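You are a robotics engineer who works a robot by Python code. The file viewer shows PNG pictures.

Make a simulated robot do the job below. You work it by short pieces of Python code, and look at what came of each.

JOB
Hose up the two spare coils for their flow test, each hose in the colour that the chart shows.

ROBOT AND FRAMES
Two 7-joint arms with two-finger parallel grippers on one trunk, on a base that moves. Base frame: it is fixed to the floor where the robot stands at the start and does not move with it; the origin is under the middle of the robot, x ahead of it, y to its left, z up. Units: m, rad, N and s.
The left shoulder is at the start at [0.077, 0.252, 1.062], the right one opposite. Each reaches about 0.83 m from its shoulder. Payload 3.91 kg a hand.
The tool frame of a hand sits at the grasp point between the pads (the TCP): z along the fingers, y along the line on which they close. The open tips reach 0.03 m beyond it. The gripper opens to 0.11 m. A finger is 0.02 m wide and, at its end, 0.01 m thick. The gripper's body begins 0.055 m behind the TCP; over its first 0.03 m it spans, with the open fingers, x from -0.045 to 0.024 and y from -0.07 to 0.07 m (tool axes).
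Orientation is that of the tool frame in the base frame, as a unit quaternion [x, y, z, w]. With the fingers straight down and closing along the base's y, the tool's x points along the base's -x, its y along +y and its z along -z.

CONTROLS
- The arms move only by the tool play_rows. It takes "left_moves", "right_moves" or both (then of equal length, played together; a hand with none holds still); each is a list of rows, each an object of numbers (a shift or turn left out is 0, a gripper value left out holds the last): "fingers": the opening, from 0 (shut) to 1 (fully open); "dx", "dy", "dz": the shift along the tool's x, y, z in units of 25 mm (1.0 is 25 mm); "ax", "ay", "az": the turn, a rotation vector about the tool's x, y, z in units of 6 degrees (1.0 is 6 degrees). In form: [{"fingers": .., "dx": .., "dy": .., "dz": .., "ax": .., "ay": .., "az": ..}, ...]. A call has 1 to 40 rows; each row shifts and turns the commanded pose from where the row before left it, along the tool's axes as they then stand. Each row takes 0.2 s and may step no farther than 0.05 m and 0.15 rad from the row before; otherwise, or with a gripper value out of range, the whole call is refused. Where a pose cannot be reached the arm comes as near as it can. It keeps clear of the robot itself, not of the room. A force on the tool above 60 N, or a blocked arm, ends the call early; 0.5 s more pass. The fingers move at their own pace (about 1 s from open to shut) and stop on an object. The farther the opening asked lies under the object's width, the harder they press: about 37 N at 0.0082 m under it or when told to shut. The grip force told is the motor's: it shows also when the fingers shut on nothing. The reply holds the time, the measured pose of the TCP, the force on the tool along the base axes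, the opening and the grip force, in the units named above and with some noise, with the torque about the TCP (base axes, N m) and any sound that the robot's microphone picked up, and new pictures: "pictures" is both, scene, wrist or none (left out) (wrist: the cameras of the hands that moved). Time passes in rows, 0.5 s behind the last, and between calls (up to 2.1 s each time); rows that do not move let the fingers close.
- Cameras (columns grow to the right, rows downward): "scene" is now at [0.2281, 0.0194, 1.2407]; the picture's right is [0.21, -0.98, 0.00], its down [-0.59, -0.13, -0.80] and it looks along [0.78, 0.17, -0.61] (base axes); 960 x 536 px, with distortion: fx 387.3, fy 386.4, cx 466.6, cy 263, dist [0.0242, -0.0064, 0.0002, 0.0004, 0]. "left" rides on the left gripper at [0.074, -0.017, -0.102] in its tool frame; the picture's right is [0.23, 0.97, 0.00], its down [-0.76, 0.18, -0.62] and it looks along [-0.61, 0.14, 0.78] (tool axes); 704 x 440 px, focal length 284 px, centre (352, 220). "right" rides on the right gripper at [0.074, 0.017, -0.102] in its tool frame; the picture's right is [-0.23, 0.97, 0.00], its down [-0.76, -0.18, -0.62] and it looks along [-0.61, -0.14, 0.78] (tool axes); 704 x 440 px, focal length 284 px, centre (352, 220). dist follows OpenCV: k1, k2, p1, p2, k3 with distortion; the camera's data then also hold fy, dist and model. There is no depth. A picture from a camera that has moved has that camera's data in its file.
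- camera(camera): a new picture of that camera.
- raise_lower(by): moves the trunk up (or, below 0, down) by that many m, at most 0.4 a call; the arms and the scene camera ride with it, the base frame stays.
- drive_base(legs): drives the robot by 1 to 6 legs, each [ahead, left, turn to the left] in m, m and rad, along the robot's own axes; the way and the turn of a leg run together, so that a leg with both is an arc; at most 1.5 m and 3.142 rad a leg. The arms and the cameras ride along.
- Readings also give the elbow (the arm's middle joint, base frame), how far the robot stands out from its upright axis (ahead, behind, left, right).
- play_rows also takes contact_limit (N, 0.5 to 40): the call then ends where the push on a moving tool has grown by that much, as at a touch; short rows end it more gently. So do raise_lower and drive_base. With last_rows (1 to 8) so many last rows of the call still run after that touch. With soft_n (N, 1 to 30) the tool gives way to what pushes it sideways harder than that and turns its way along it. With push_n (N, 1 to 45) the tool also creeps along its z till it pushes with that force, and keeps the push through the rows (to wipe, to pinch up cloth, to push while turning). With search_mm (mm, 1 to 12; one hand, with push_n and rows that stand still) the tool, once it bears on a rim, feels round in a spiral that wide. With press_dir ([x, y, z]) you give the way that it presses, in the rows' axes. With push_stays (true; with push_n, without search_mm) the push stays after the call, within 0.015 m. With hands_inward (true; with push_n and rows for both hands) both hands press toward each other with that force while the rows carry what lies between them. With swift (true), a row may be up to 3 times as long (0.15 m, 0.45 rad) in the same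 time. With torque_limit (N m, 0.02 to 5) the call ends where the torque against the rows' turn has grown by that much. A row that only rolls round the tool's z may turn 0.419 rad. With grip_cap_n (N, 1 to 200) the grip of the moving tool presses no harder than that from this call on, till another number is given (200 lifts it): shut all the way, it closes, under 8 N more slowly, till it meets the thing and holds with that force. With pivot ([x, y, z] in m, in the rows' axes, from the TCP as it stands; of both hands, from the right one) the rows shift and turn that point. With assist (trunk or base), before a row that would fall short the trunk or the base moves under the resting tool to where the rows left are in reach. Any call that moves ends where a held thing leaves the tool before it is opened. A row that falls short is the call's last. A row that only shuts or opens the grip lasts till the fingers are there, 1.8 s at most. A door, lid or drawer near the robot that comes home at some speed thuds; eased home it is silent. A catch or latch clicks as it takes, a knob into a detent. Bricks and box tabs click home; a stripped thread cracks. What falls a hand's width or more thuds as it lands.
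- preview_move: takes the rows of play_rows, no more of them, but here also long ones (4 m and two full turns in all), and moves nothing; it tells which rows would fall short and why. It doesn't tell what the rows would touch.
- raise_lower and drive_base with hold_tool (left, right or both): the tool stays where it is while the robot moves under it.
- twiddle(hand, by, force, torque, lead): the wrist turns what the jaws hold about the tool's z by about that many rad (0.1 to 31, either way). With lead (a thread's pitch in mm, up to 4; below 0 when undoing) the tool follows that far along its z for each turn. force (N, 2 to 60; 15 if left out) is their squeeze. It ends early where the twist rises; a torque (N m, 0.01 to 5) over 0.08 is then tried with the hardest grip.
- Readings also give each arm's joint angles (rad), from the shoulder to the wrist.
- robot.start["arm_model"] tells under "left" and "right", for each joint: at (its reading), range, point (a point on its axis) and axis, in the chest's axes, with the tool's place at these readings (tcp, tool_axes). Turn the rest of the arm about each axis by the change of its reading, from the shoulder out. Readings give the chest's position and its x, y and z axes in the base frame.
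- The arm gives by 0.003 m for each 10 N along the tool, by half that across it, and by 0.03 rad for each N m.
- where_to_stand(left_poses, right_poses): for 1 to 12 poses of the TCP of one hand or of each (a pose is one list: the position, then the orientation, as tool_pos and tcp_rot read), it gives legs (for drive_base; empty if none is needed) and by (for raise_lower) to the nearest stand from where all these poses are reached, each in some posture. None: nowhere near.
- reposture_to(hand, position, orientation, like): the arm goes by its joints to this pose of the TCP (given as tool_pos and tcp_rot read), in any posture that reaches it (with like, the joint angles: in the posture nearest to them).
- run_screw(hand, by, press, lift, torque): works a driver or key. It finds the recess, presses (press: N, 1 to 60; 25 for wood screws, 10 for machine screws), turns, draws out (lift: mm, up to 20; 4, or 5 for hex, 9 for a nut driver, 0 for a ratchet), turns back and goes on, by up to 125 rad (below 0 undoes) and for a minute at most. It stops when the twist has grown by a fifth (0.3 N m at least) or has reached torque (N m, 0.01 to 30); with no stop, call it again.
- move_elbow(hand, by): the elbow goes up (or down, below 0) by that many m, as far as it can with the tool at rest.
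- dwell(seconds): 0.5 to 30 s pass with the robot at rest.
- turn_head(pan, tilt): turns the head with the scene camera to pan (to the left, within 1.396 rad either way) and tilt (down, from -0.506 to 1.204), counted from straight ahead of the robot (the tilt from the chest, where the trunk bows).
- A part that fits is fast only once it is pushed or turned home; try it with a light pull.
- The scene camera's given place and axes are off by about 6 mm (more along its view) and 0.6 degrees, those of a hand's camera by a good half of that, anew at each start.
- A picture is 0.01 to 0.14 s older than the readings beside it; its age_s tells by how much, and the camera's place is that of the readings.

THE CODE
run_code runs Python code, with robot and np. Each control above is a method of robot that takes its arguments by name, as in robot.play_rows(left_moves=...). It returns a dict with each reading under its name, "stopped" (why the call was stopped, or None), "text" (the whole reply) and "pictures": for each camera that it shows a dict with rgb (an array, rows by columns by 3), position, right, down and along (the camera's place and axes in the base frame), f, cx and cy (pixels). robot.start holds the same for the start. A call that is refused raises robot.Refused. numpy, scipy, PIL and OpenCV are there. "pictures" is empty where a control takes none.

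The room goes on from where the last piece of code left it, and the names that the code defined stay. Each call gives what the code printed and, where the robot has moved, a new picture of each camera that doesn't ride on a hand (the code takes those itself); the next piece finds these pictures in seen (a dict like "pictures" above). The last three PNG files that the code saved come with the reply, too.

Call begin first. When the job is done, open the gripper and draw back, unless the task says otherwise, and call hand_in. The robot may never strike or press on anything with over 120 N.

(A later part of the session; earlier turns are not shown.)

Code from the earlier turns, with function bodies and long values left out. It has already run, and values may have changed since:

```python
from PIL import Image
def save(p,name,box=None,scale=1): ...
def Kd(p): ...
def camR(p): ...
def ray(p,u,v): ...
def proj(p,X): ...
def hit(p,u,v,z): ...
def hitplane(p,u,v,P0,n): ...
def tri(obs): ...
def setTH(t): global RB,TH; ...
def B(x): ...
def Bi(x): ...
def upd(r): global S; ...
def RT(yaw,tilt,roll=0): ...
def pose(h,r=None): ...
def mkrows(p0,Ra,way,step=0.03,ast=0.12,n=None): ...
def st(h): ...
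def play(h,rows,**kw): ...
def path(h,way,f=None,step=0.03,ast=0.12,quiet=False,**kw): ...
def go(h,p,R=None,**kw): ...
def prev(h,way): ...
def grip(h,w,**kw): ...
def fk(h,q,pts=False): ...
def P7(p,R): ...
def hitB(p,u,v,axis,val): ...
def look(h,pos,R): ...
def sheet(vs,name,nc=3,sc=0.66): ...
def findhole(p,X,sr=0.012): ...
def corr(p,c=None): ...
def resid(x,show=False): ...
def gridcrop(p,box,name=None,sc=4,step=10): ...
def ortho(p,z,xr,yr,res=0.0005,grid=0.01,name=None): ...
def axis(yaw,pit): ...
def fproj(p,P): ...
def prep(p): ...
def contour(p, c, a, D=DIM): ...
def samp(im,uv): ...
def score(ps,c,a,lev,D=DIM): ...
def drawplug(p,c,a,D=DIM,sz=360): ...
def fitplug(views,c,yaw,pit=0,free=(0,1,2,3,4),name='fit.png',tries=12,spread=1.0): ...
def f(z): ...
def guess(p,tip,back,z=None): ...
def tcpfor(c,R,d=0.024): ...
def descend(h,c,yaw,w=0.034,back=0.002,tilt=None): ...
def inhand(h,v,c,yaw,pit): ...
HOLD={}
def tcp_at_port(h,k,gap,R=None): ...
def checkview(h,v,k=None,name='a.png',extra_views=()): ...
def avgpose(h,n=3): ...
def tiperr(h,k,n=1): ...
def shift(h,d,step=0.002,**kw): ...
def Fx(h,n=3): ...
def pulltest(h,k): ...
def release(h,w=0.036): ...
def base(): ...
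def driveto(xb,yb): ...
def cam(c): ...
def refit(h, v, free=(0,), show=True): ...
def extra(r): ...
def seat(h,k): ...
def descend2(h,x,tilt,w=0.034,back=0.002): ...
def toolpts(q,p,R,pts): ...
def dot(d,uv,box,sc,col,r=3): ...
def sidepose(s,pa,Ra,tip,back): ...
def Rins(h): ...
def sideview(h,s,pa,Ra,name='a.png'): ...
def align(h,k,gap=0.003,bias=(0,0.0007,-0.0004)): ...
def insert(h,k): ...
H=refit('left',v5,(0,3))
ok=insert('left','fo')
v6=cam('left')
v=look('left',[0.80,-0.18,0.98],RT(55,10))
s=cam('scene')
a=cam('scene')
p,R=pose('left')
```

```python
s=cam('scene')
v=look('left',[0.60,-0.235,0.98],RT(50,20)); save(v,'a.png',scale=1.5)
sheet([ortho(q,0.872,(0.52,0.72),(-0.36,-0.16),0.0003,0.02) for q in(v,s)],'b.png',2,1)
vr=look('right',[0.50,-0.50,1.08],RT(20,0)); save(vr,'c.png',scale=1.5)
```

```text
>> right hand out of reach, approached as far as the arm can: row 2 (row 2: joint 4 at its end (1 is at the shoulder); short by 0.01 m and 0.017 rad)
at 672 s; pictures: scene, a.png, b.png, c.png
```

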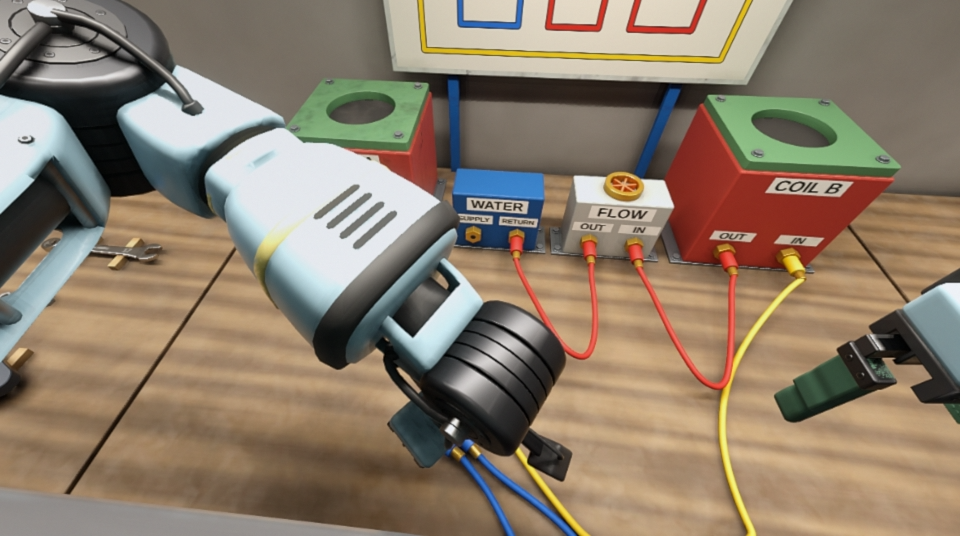

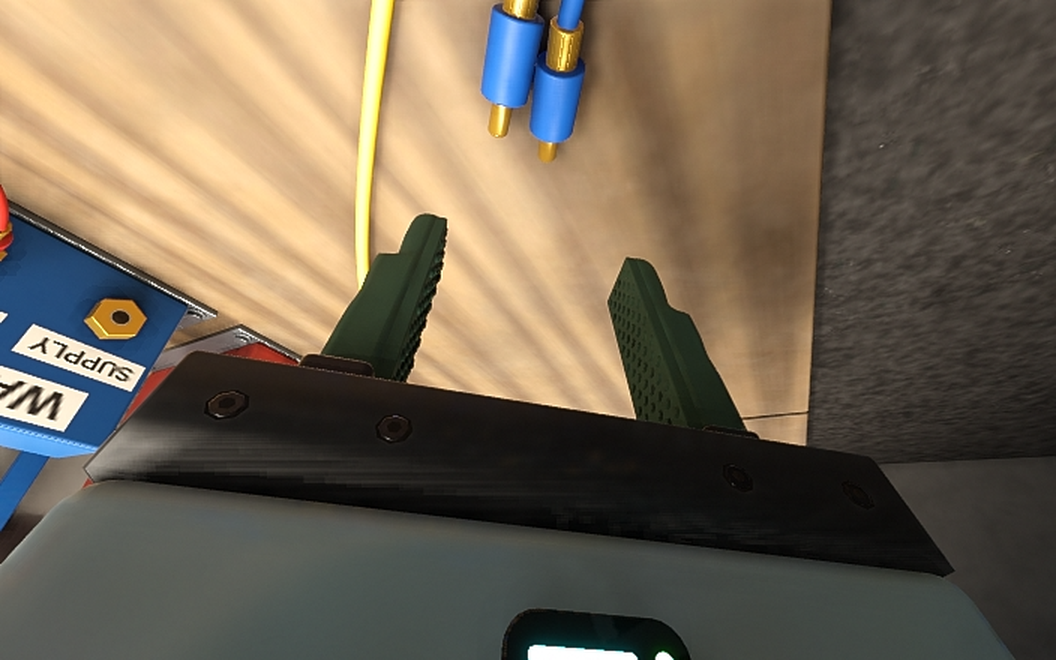

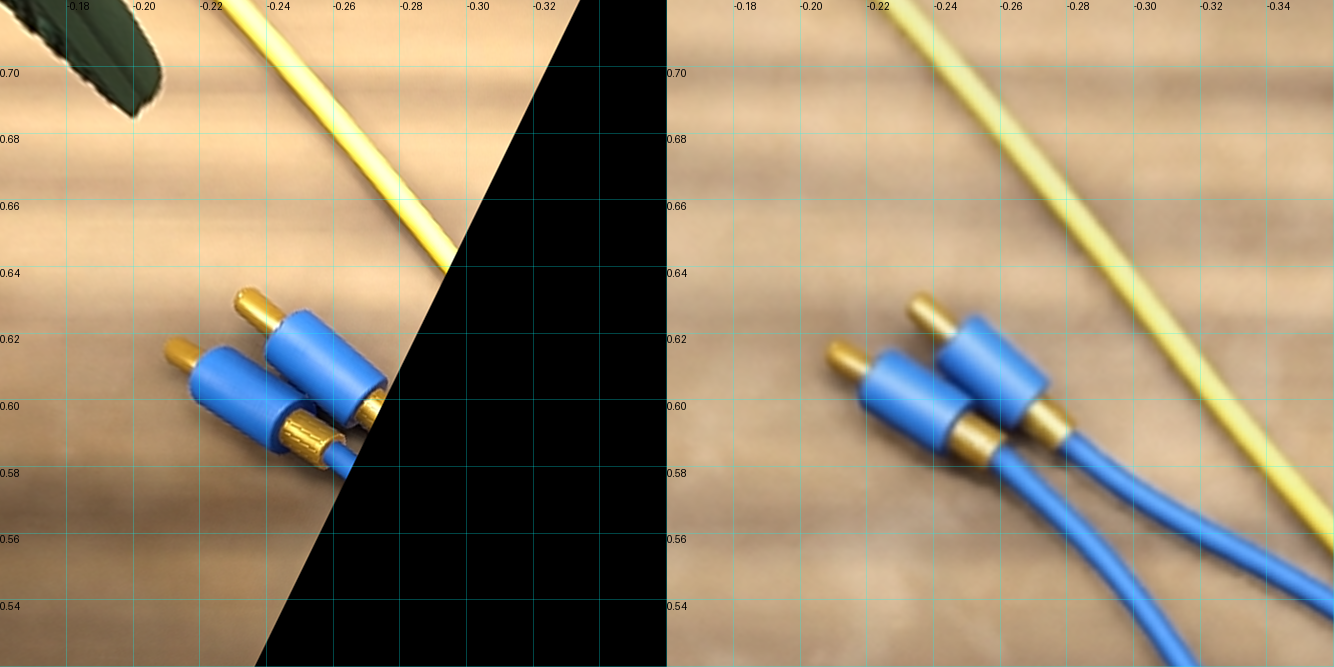

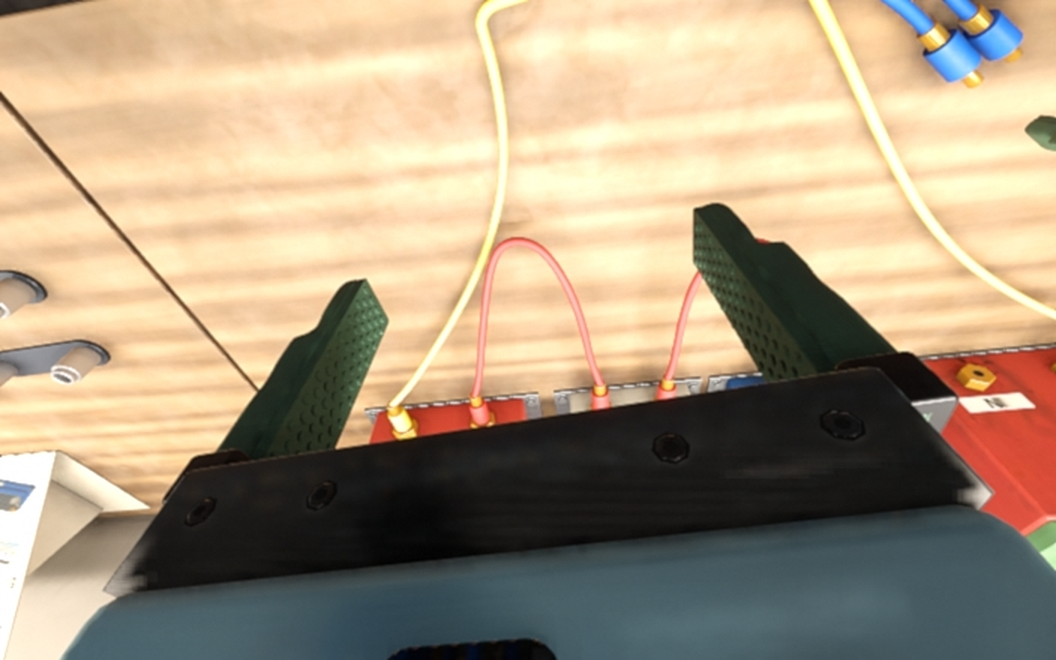

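```python
go('right',[0.64,-0.62,1.15],RT(0,5),quiet=True)
x=fitplug([v,s],[0.599,-0.233,0.871],55,0,name='b.png',tries=4,spread=0.5)
R=RT(x[3],10); c=x[:3]+axis(x[3],0)*0.030; c[2]=0.8705; t=tcpfor(c,R,0.0215); t[2]=0.8925
go('left',t+[0,0,0.03],R,f=0.02,step=0.012,quiet=True); play('left',[{}]*2)
go('left',t+[0,0,-0.004],R,step=0.002,contact_limit=3)
a=cam('left')
shift('left',[0,0,0.001]); grip('left',0.003)
b=cam('left'); sheet([a,b],'a.png',2,1)
```

```text
plug c [ 0.6008 -0.2343  0.8683] yaw 56.6 pitch 3.3 score [5.56, 5.56, 5.56, 5.55]
  >> stopped in row 18 (left hand): the force on the tool changed by as much as was asked; the commanded pose now lies on the row's line, as far along as the tool got
left p [ 0.6144 -0.2132  0.8911] yaw 56.6 tilt 9.9 roll -0.4 F [-0.9  0.4  0.2] w 0.0198 0.4 q [1.827, 0.255, -2.051, 2.133, -1.902, 1.344, -0.202] stop stopped in row 18 (left hand): the force on the tool changed by as much as was asked; the commanded pose now lies on the row's line, as far along as the tool got
left p [ 0.6141 -0.2132  0.8926] yaw 56.6 tilt 10.0 roll -0.4 F [ 0.3 -0.3 -0.7] w 0.0076 28.0 q [1.829, 0.257, -2.049, 2.135, -1.901, 1.344, -0.202] stop None
at 680 s; pictures: scene, b.png, a.png
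```

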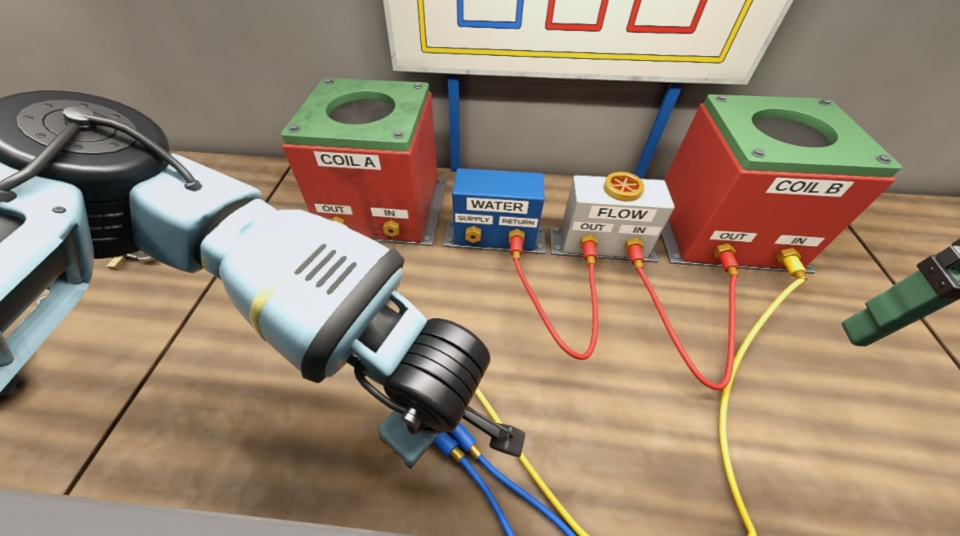

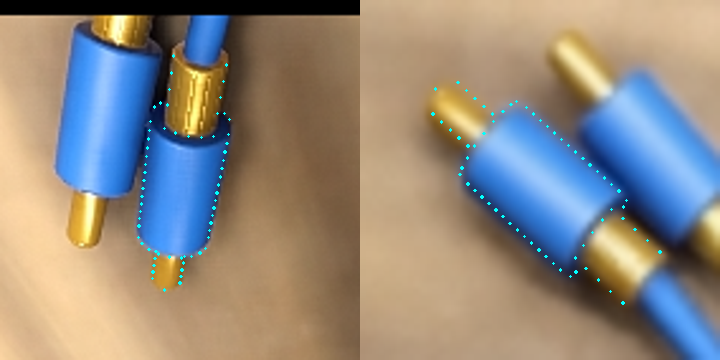

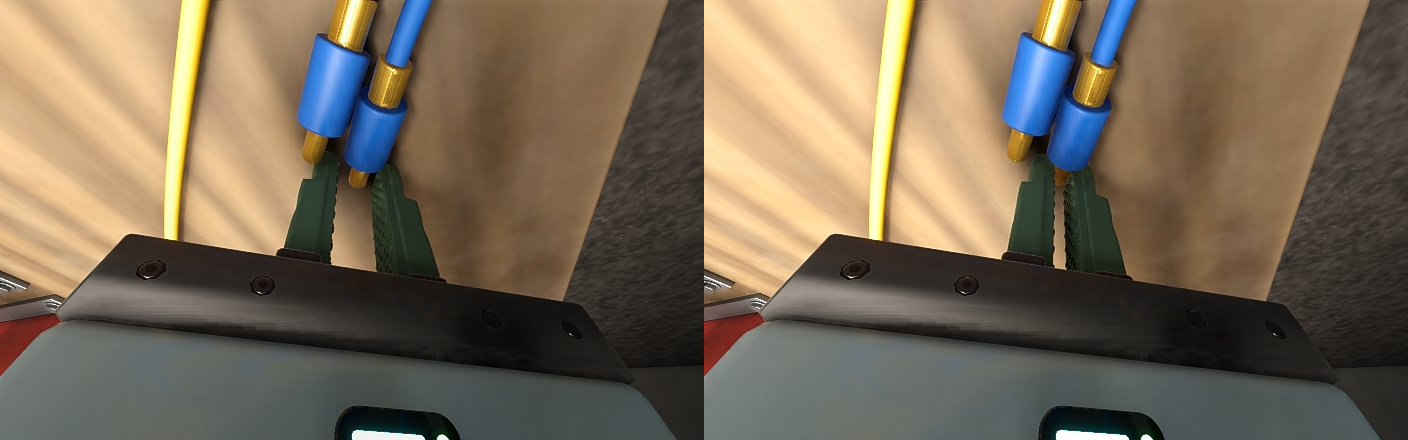

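```python
path('left',[([0.62,-0.19,0.8945],RT(62,10)),([0.635,-0.085,0.8935],RT(75,10))],step=0.006,ast=0.04)
a=cam('left')
grip('left',0.02); p,R=pose('left')
go('left',p+[0,0,0.075],R,step=0.012,f=0.04,quiet=True); play('left',[{}]*2)
b=cam('left'); sheet([a,b],'a.png',2,1)
go('left',[0.66,0.12,1.1],RT(60,10),quiet=True)
s=cam('scene'); ortho(s,0.872,(0.47,0.80),(-0.50,0.0),0.0005,0.02,'b.png');
```

```text
left p [ 0.6352 -0.0854  0.8928] yaw 75.3 tilt 10.0 roll 0.2 F [-0.6 -0.7  0.1] w 0.0076 27.7 q [1.89, 0.663, -2.138, 2.244, -1.93, 1.307, -0.175] stop None
left p [ 0.6351 -0.0855  0.8927] yaw 75.3 tilt 10.0 roll 0.2 F [-0.4 -0.4 -0.1] w 0.02 0.0 q [1.89, 0.663, -2.138, 2.244, -1.93, 1.307, -0.175] stop None
at 691 s; pictures: scene, a.png, b.png
```

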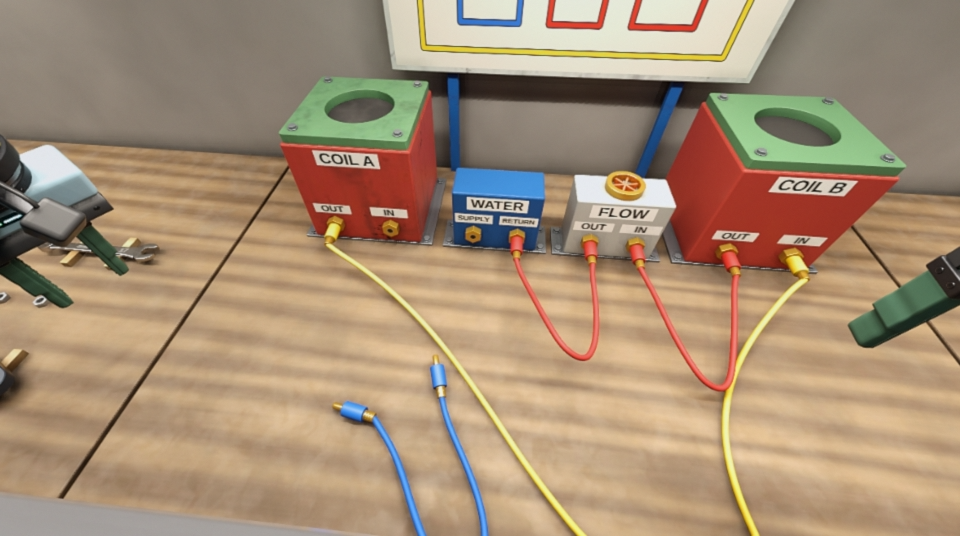

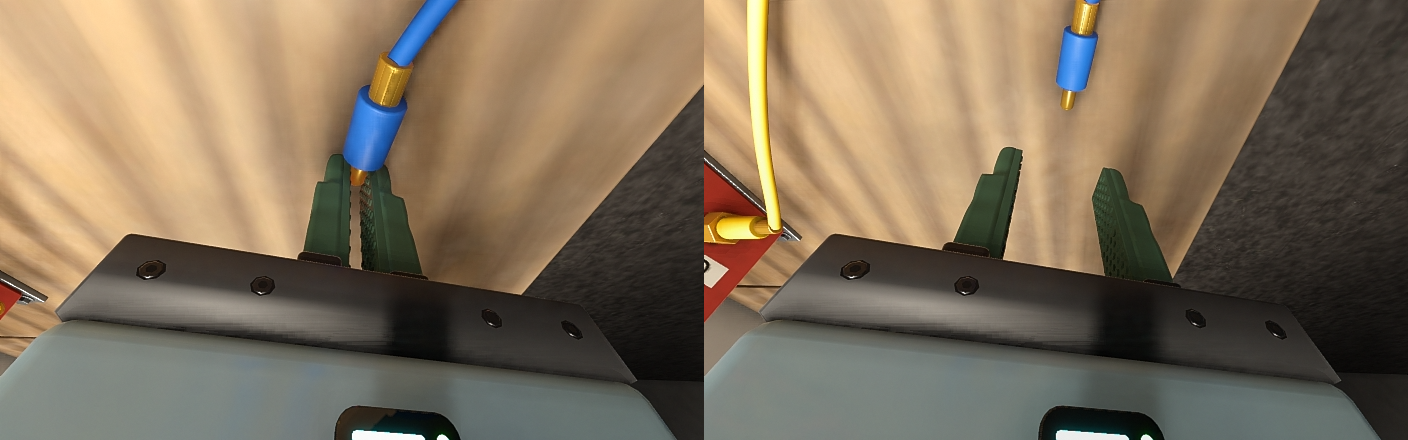

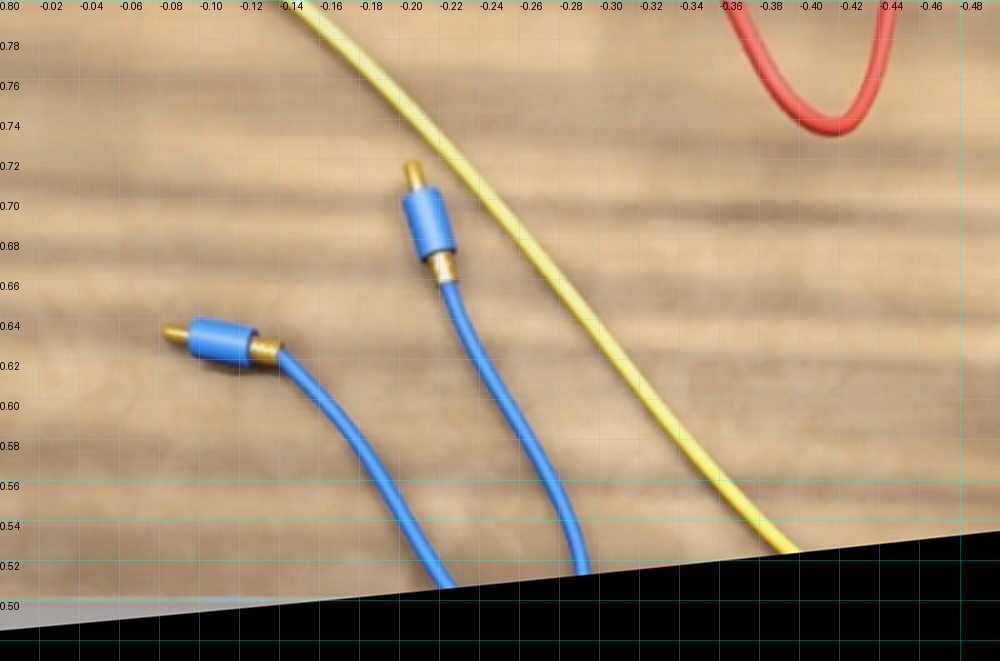

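```python
vs1=look('left',[0.66,-0.09,0.96],RT(20,22))
R=RT(78,25); c=np.array([0.629,-0.112,0.872])
v1=look('left',tcpfor(c,R)+[0,0,0.06],R)
x=fitplug([vs1,v1,s],c,78,8,name='b.png',tries=6)
```

```text
plug c [ 0.6298 -0.1121  0.8713] yaw 78.6 pitch -2.6 score [5.04, 5.04, 5.04, 5.04]
at 696 s; pictures: scene, b.png
```

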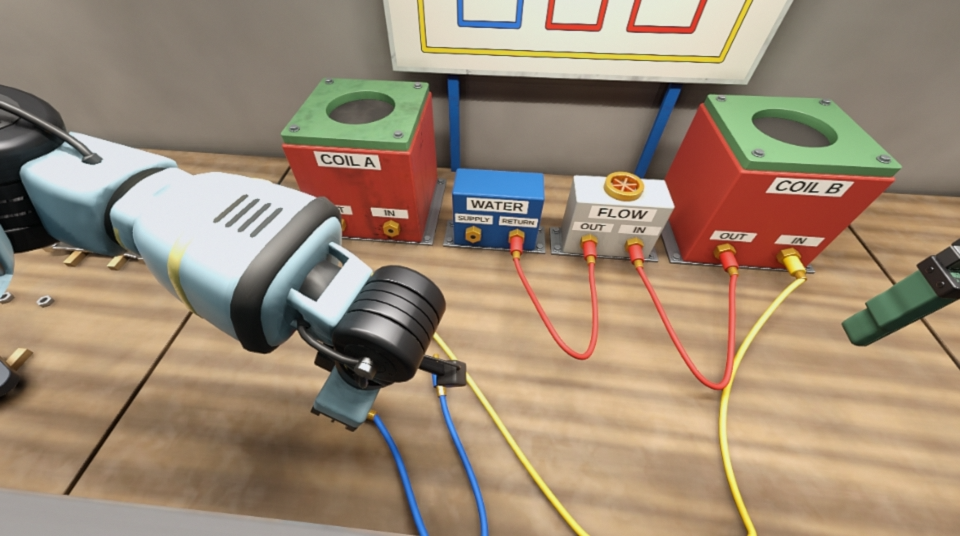

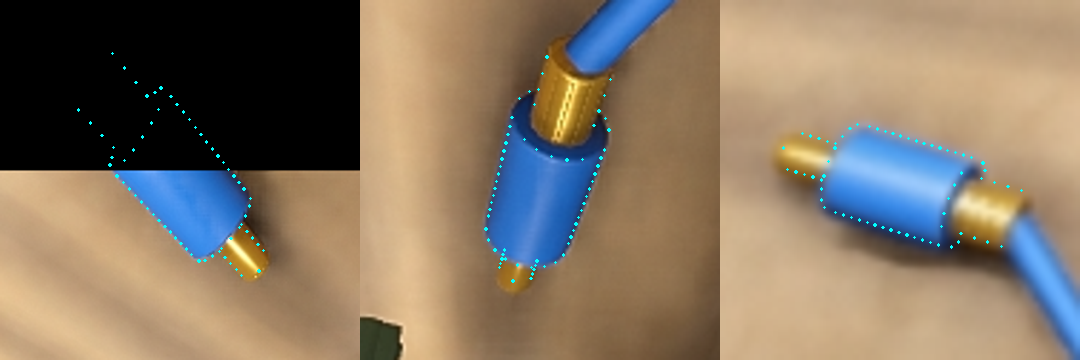

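```python
x[2]=0.8705; x[4]=0
v2=descend2('left',x,20,w=0.034,back=0.002)
grip('left',0); v3=cam('left')
HOLD['left']=inhand('left',v3,x[:3],x[3],0); print(HOLD)
p,R=pose('left')
W=[(p+[0.015,0,0.08],RT(75,20)),([0.71,-0.12,1.10],RT(70,15)),([0.77,-0.18,1.24],RT(75,20))]
prev('left',W); path('left',W,step=0.012,ast=0.06)
r=upd(robot.turn_head(pan=0.2,tilt=0.6))
play('left',[{}]*3)
s=cam('scene'); v4=cam('left'); pa,Ra=avgpose('left',4)
sideview('left',s,pa,Ra)
print(refit('left',v4,(0,3)))
checkview('left',v4,name='b.png',extra_views=[v3])
```

```text
>> stopped in row 15 (left hand): the force on the tool changed by as much as was asked; the commanded pose now lies on the row's line, as far along as the tool got
touch z 0.8914 expected 0.892110980056834
left p [ 0.6265 -0.1202  0.8918] yaw 78.7 tilt 20.1 roll -0.2 F [ 0.1 -0.9  0. ] w 0.0341 0.0 q [1.742, 0.476, -2.002, 2.176, -1.934, 1.588, 0.014] stop None
left p [ 0.6269 -0.1201  0.8919] yaw 78.6 tilt 20.0 roll 0.2 F [ 0.2  0.3 -0.2] w 0.0182 36.7 q [1.742, 0.478, -2.0, 2.171, -1.925, 1.587, 0.003] stop None
{'left': (array([-0.0022,  0.    ,  0.023 ]), array([-0.941 ,  0.    ,  0.3384]))}
every row is in reach
left p [ 0.7697 -0.1815  1.2408] yaw 74.7 tilt 19.9 roll -0.3 F [-0.7  0.5 -1.7] w 0.0182 36.8 q [2.477, 0.258, -1.84, 1.527, -1.175, 1.798, -0.688] stop None
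(386, 204, 486, 274) [[462.3682 246.6175]
 [406.6319 231.4684]]
refit [0.2167 0.2298] -4.863368034362793
(array([-0.0024,  0.0002,  0.0231]), array([-0.941 ,  0.    ,  0.3384]))
at 713 s; pictures: scene, a.png, b.png
```

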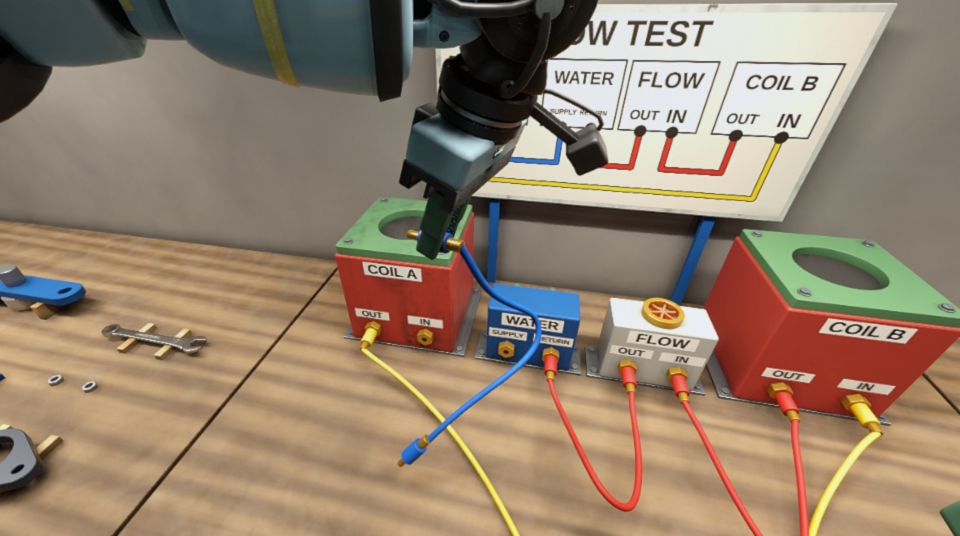

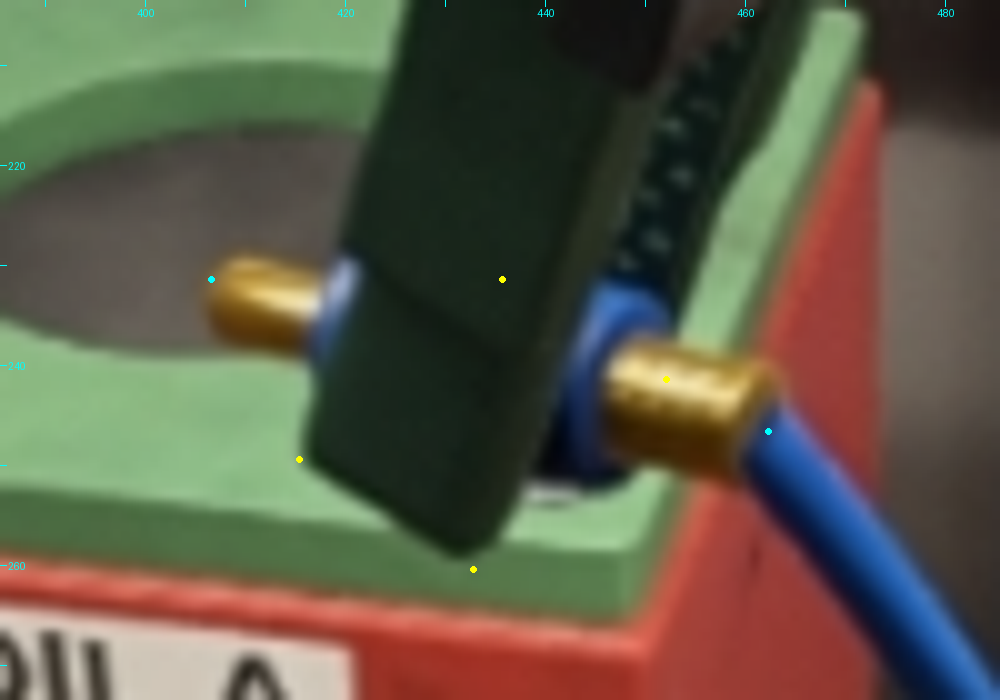

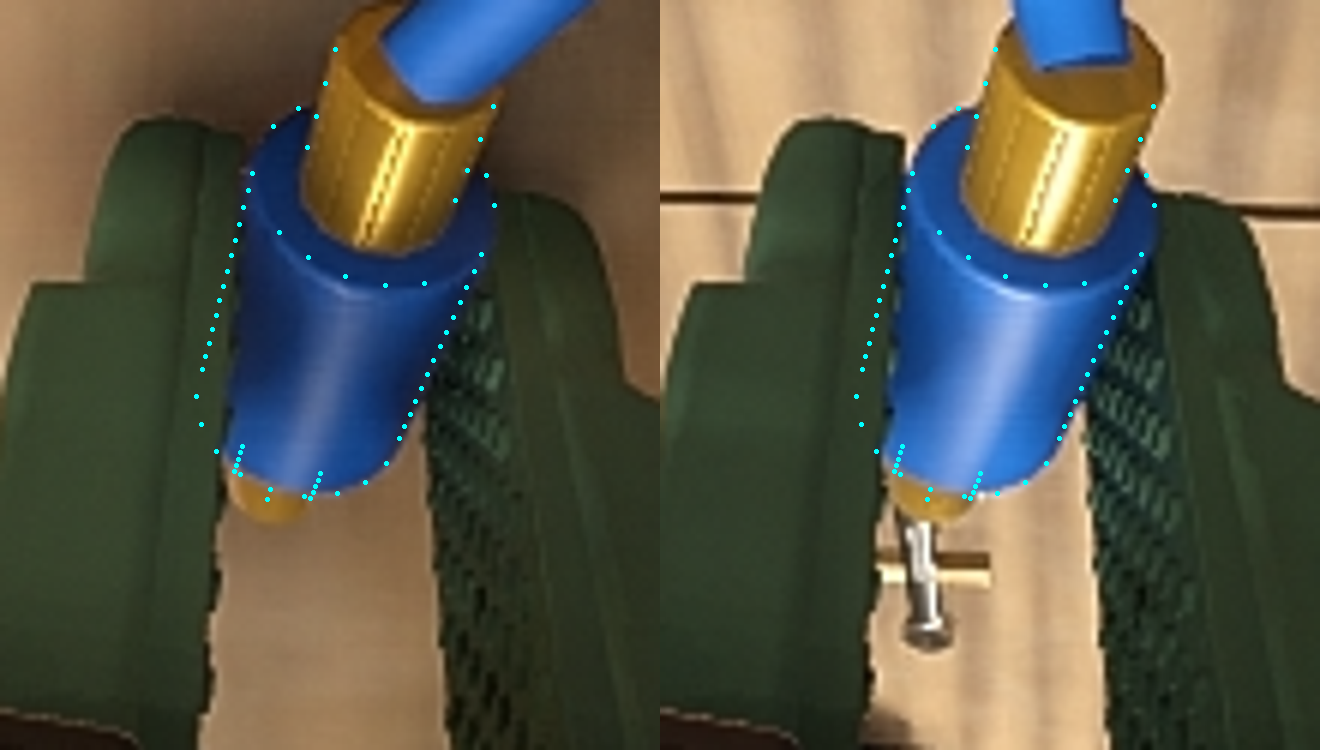

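```python
H=sidepose(s,pa,Ra,(406.0,232.6),(461.8,246.3))
a_=np.radians(21); HOLD['left']=(np.array([-0.0024,0.0002,0.0231]),np.array([-np.cos(a_),0,np.sin(a_)]))
r=upd(robot.turn_head(pan=0.2,tilt=0.85))
R=Rins('left')
W=[([0.80,-0.13,1.24],RT(30,21)),([0.83,-0.094,1.23],R)]
prev('left',W); path('left',W,step=0.012,ast=0.05); play('left',[{}]*5)
W=[([0.72,-0.42,1.06],RT(52,35))]
prev('right',W); path('right',W,f=0.11,step=0.02)
vr=cam('right'); save(vr,'a.png',scale=1.5)
```

```text
tip [-0.0326  0.      0.0356] back [0.0259 0.     0.0127] len 0.06284423377381534 rel 21.362131819908534
every row is in reach
left p [ 0.8292 -0.0928  1.2312] yaw 0.2 tilt 21.0 roll 0.2 F [-0.9 -0.3 -0.4] w 0.0182 36.7 q [2.391, 0.661, -1.738, 1.719, -1.447, 1.494, -2.1] stop None
every row is in reach
right p [ 0.7173 -0.419   1.0618] yaw 51.9 tilt 34.7 roll -0.0 F [ 0.2 -0.5 -1. ] w 0.1097 0.1 q [1.737, 1.004, -1.478, 2.325, -1.876, 1.059, -2.663] stop None
at 727 s; pictures: scene, a.png
```

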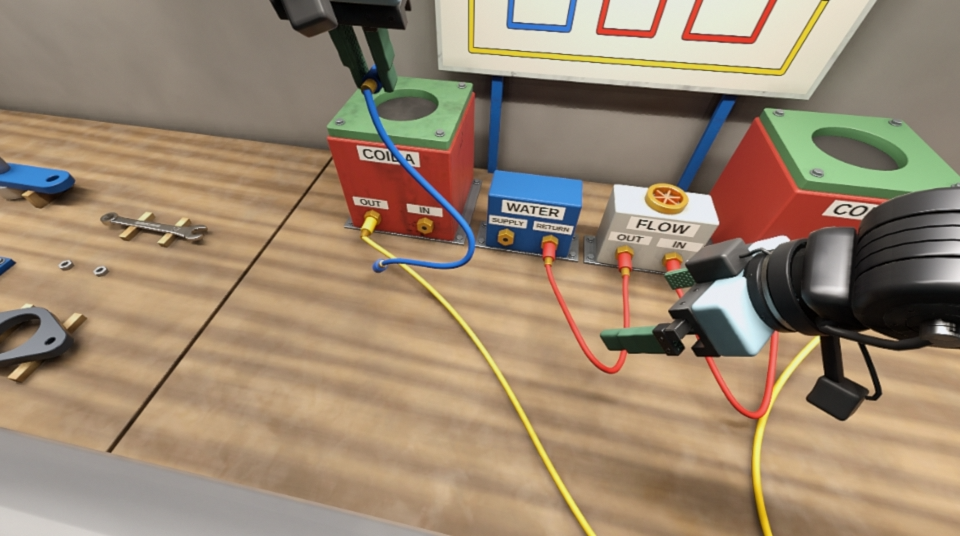

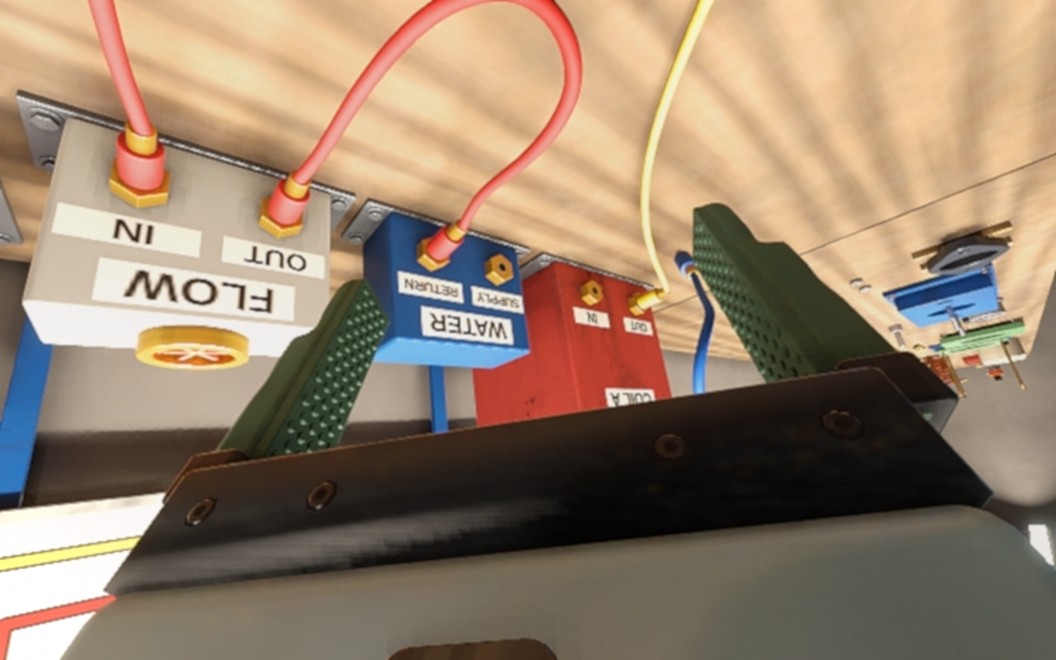

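```python
s=cam('scene')
X,e=tri([(corr(s),378,266),(corr(vr),684/1.5,261/1.5)]); print('sleeve',Bi(X),e)
X,e=tri([(corr(s),384,263),(corr(vr),696/1.5,274/1.5)]); print('hinge',Bi(X),e)
X,e=tri([(corr(s),470,255),(corr(vr),710/1.5,318/1.5)]); print('bend?',Bi(X),e)
sheet([gridcrop(s,(340,220,440,320),None,6),gridcrop(vr,(410,130,510,230),None,6)],'a.png',2,1)
```

```text
sleeve [ 0.8373 -0.0406  0.8979] [0.0005, 0.0005]
hinge [ 0.8196 -0.062   0.9282] [0.0009, 0.0009]
bend? [ 0.7634 -0.2076  1.0259] [0.0104, 0.0104]
at 727 s; pictures: a.png
```

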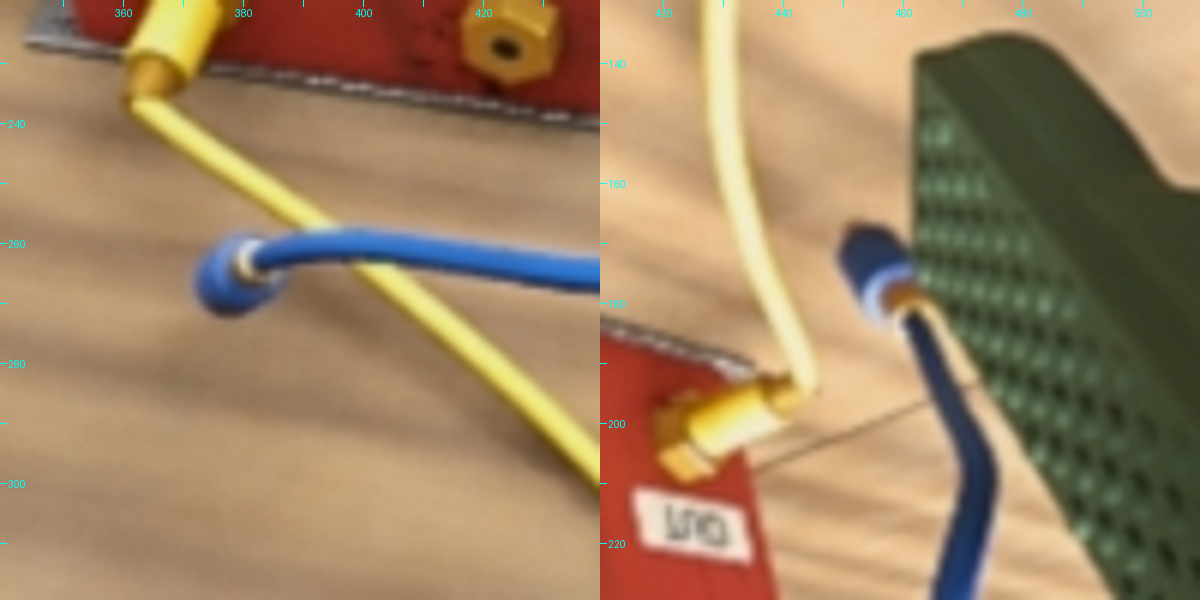

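```python
go('right',[0.66,-0.60,1.12],RT(30,20),quiet=True)
W=[([0.82,-0.10,1.27],R),([0.82,-0.21,1.27],RT(-35,21))]
prev('left',W); path('left',W,step=0.008,ast=0.04); play('left',[{}]*8)
vr=look('right',[0.70,-0.50,1.08],RT(45,30)); s=cam('scene')
save(vr,'a.png',scale=1.5)
```

```text
every row is in reach
left p [ 0.8199 -0.211   1.2694] yaw -35.2 tilt 21.0 roll 0.0 F [-0.6  0.3 -0.6] w 0.0182 36.8 q [2.328, 0.447, -1.569, 1.555, -1.319, 1.464, -2.613] stop None
at 738 s; pictures: scene, a.png
```

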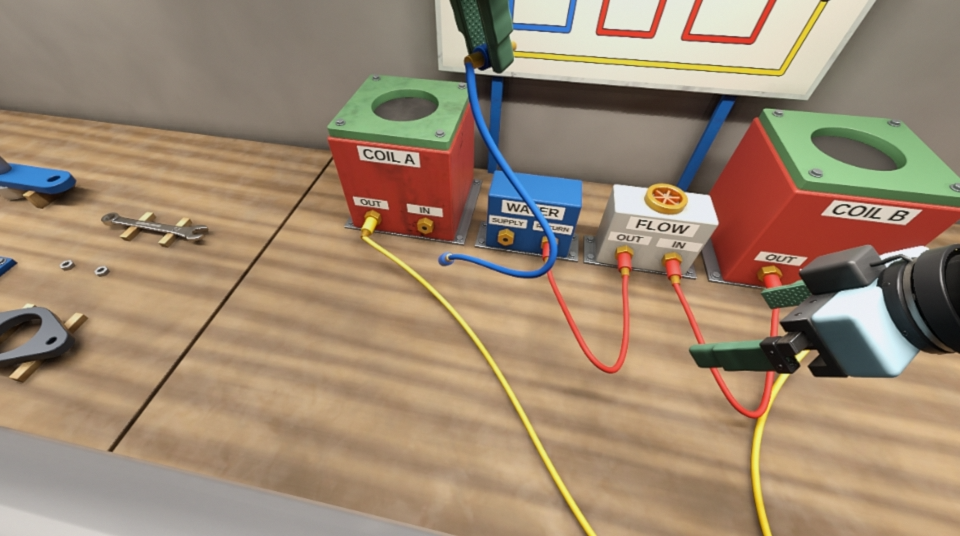

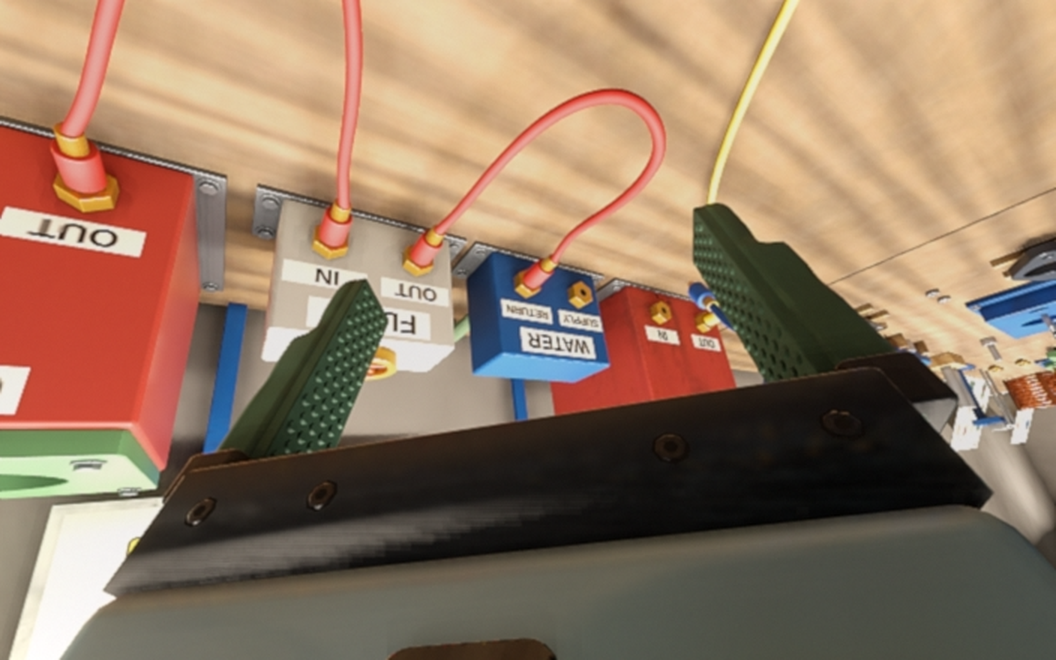

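```python
X,e=tri([(corr(s),445,259),(corr(vr),702/1.5,295/1.5)]); print('sleeve',Bi(X),e)
X,e=tri([(corr(s),451,257),(corr(vr),716/1.5,310/1.5)]); print('hinge',Bi(X),e)
print(hitB(corr(s),552,262,2,1.05))
```

```text
sleeve [ 0.8382 -0.1572  0.9412] [0.0009, 0.0009]
hinge [ 0.8197 -0.172   0.9698] [0.0013, 0.0013]
[ 0.7638 -0.3078  1.05  ]
at 738 s; pictures: none, as the robot has not moved
```

```python
Ry=RT(-35,21)
path('left',[([0.852,-0.217,1.25],Ry),([0.852,-0.217,1.205],Ry)],step=0.006); a=cam('scene')
path('left',[([0.805,-0.19,1.13],Ry)],step=0.006); b=cam('scene')
path('left',[([0.80,-0.19,1.03],RT(-25,21))],step=0.006); c_=cam('scene')
sheet([Image.fromarray(np.array(v['rgb']).astype(np.uint8)).crop((320,80,680,440)) for v in(a,b,c_)],'b.png',3,1.3)
```

```text
left p [ 0.8521 -0.2168  1.2063] yaw -35.1 tilt 20.9 roll -0.2 F [ 0.4  0.1 -1.5] w 0.0182 36.6 q [2.224, 0.419, -1.637, 1.517, -1.396, 1.356, -2.641] stop None
left p [ 0.8051 -0.1903  1.1278] yaw -35.1 tilt 21.2 roll 0.1 F [-0.4  0.8 -0.5] w 0.0182 37.1 q [2.149, 0.576, -1.717, 1.843, -1.543, 1.232, -2.468] stop None
left p [ 0.7998 -0.1887  1.03  ] yaw -25.2 tilt 21.2 roll 0.0 F [-0.3 -0.4 -0.2] w 0.0182 36.8 q [2.037, 0.555, -1.848, 1.911, -1.789, 1.133, -2.154] stop None
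at 748 s; pictures: scene, b.png
```

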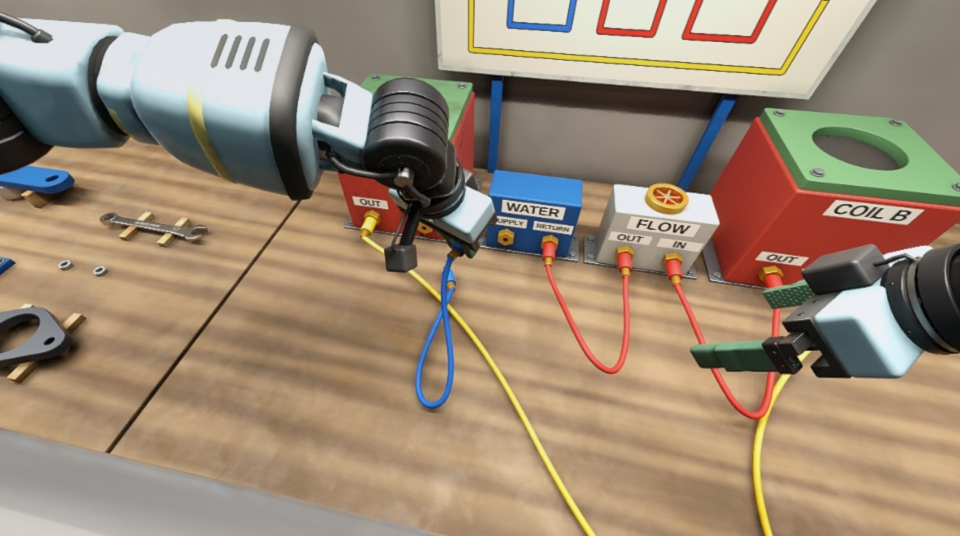

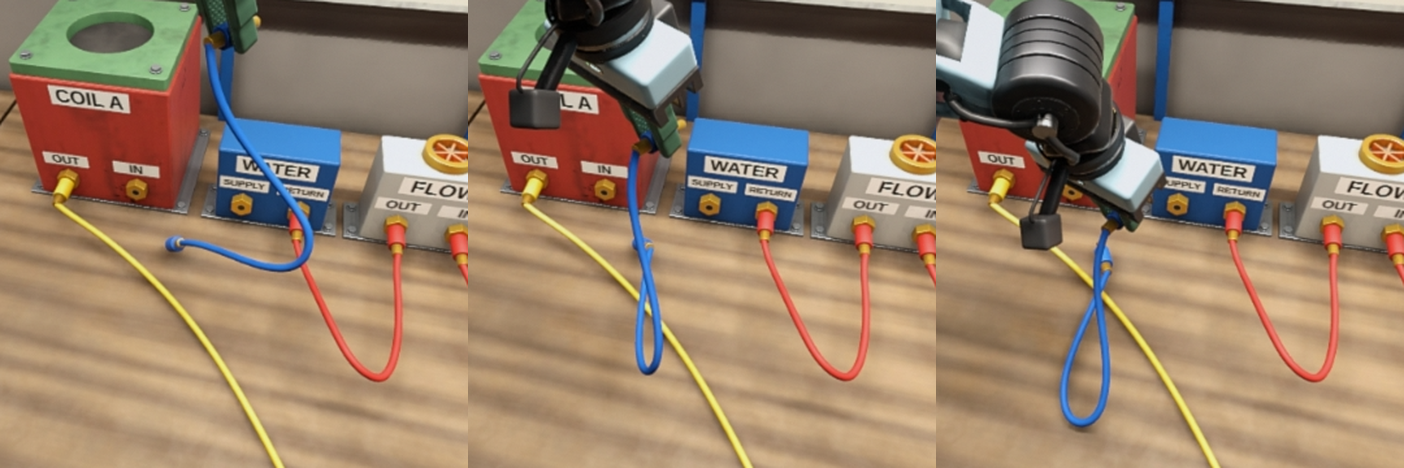

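```python
t=tcp_at_port('left','sup',0.02,R); print(t)
path('left',[([0.82,-0.235,0.99],RT(-5,21)),([0.845,-0.241,0.95],R)],step=0.006,ast=0.04); a=cam('scene')
path('left',[(t,R)],step=0.006); play('left',[{}]*2)
v5=cam('left'); save(v5,'b.png',scale=1.5); checkview('left',v5,'sup')
```

```text
[ 0.8705 -0.2409  0.9269]
left p [ 0.845  -0.2406  0.9493] yaw 0.3 tilt 21.0 roll 0.3 F [-0.6  0.4 -1.4] w 0.0182 36.9 q [1.871, 0.262, -1.892, 1.571, -1.927, 1.187, -1.707] stop None
left p [ 0.8705 -0.2406  0.9273] yaw 0.1 tilt 20.9 roll -0.1 F [-0.5 -0.  -0.4] w 0.0182 37.3 q [1.82, 0.227, -1.897, 1.433, -1.927, 1.127, -1.789] stop None
tip - port [-0.0189 -0.0001  0.0012]
at 755 s; pictures: scene, b.png, a.png
```

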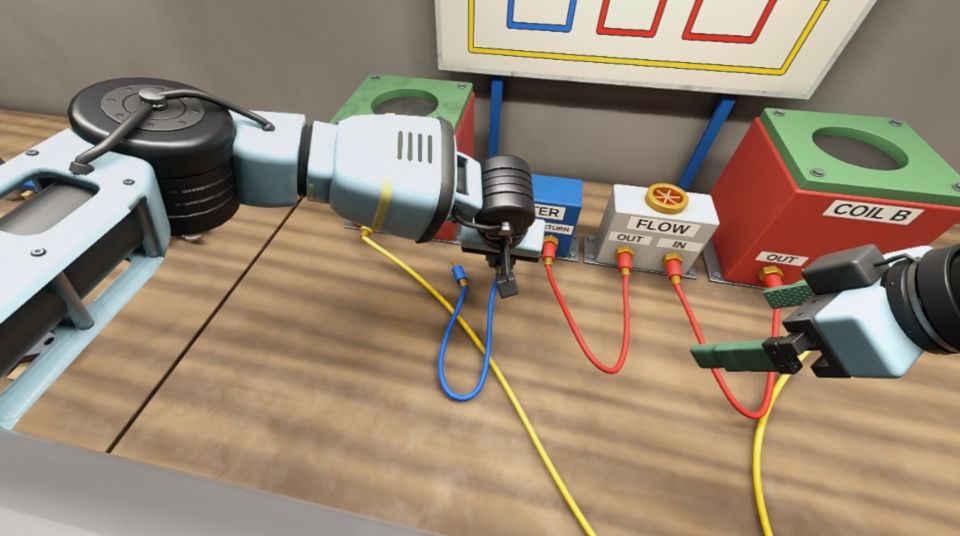

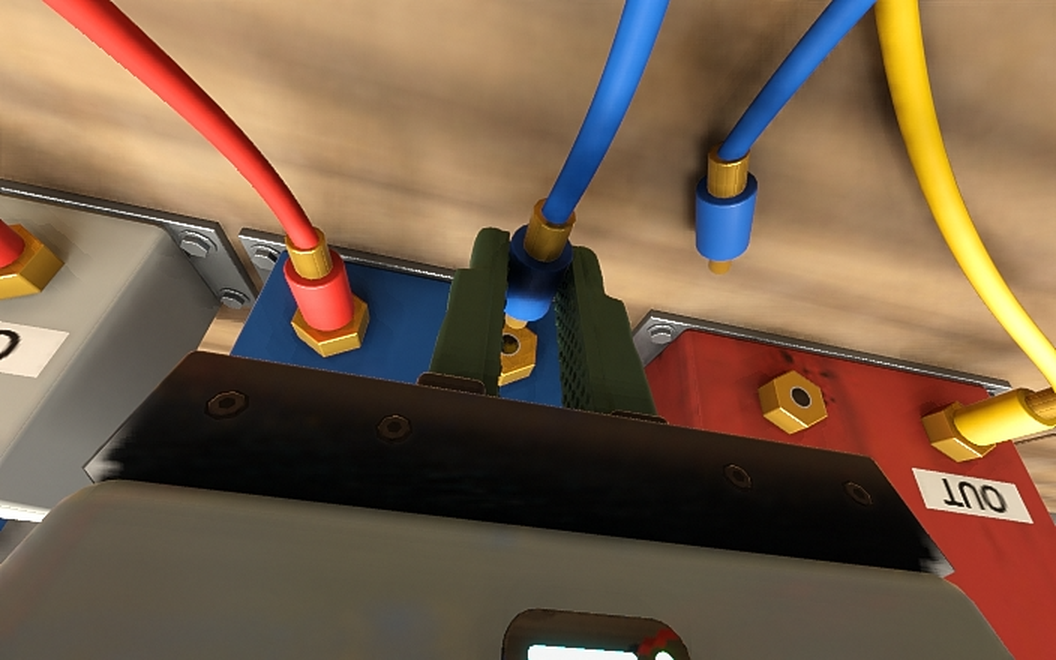

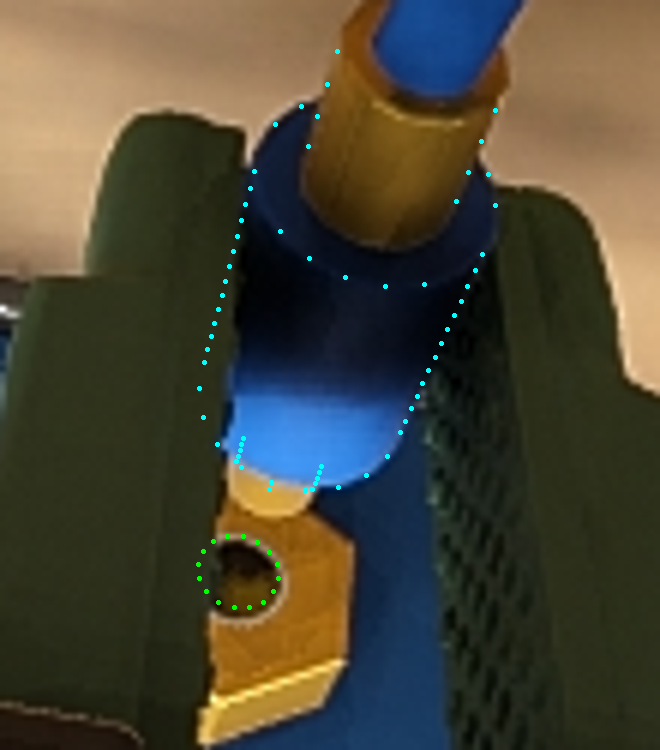

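```python
align.__defaults__=(0.003,(0,0.0007,-0.0006))
ok=insert('left','sup')
if ok: pulltest('left','sup')
v6=cam('left'); checkview('left',v6,'sup'); save(v6,'b.png',scale=1.5)
```

```text
aligned [-0.0035  0.0004 -0.001 ]
stop [ 0.0123  0.0003 -0.0011] [-5.6  0.4 -0.8]
[ 0.0132  0.0013 -0.0012] [-10.2   1.1   1. ] 0.0182
[ 0.0148  0.0012 -0.001 ] [-14.7   1.6   0.9] 0.0182
  >> heard: snap
[ 0.0185  0.0015 -0.0006] [-12.2   1.7   0.7] 0.0182
seated [ 0.0186  0.0015 -0.0006] [-12.4   2.4   0.7]
pull [4.  1.5 3. ] [0.0184 0.0005 0.0007]
tip - port [ 0.0191  0.001  -0.0007]
at 774 s; pictures: scene, a.png, b.png
```

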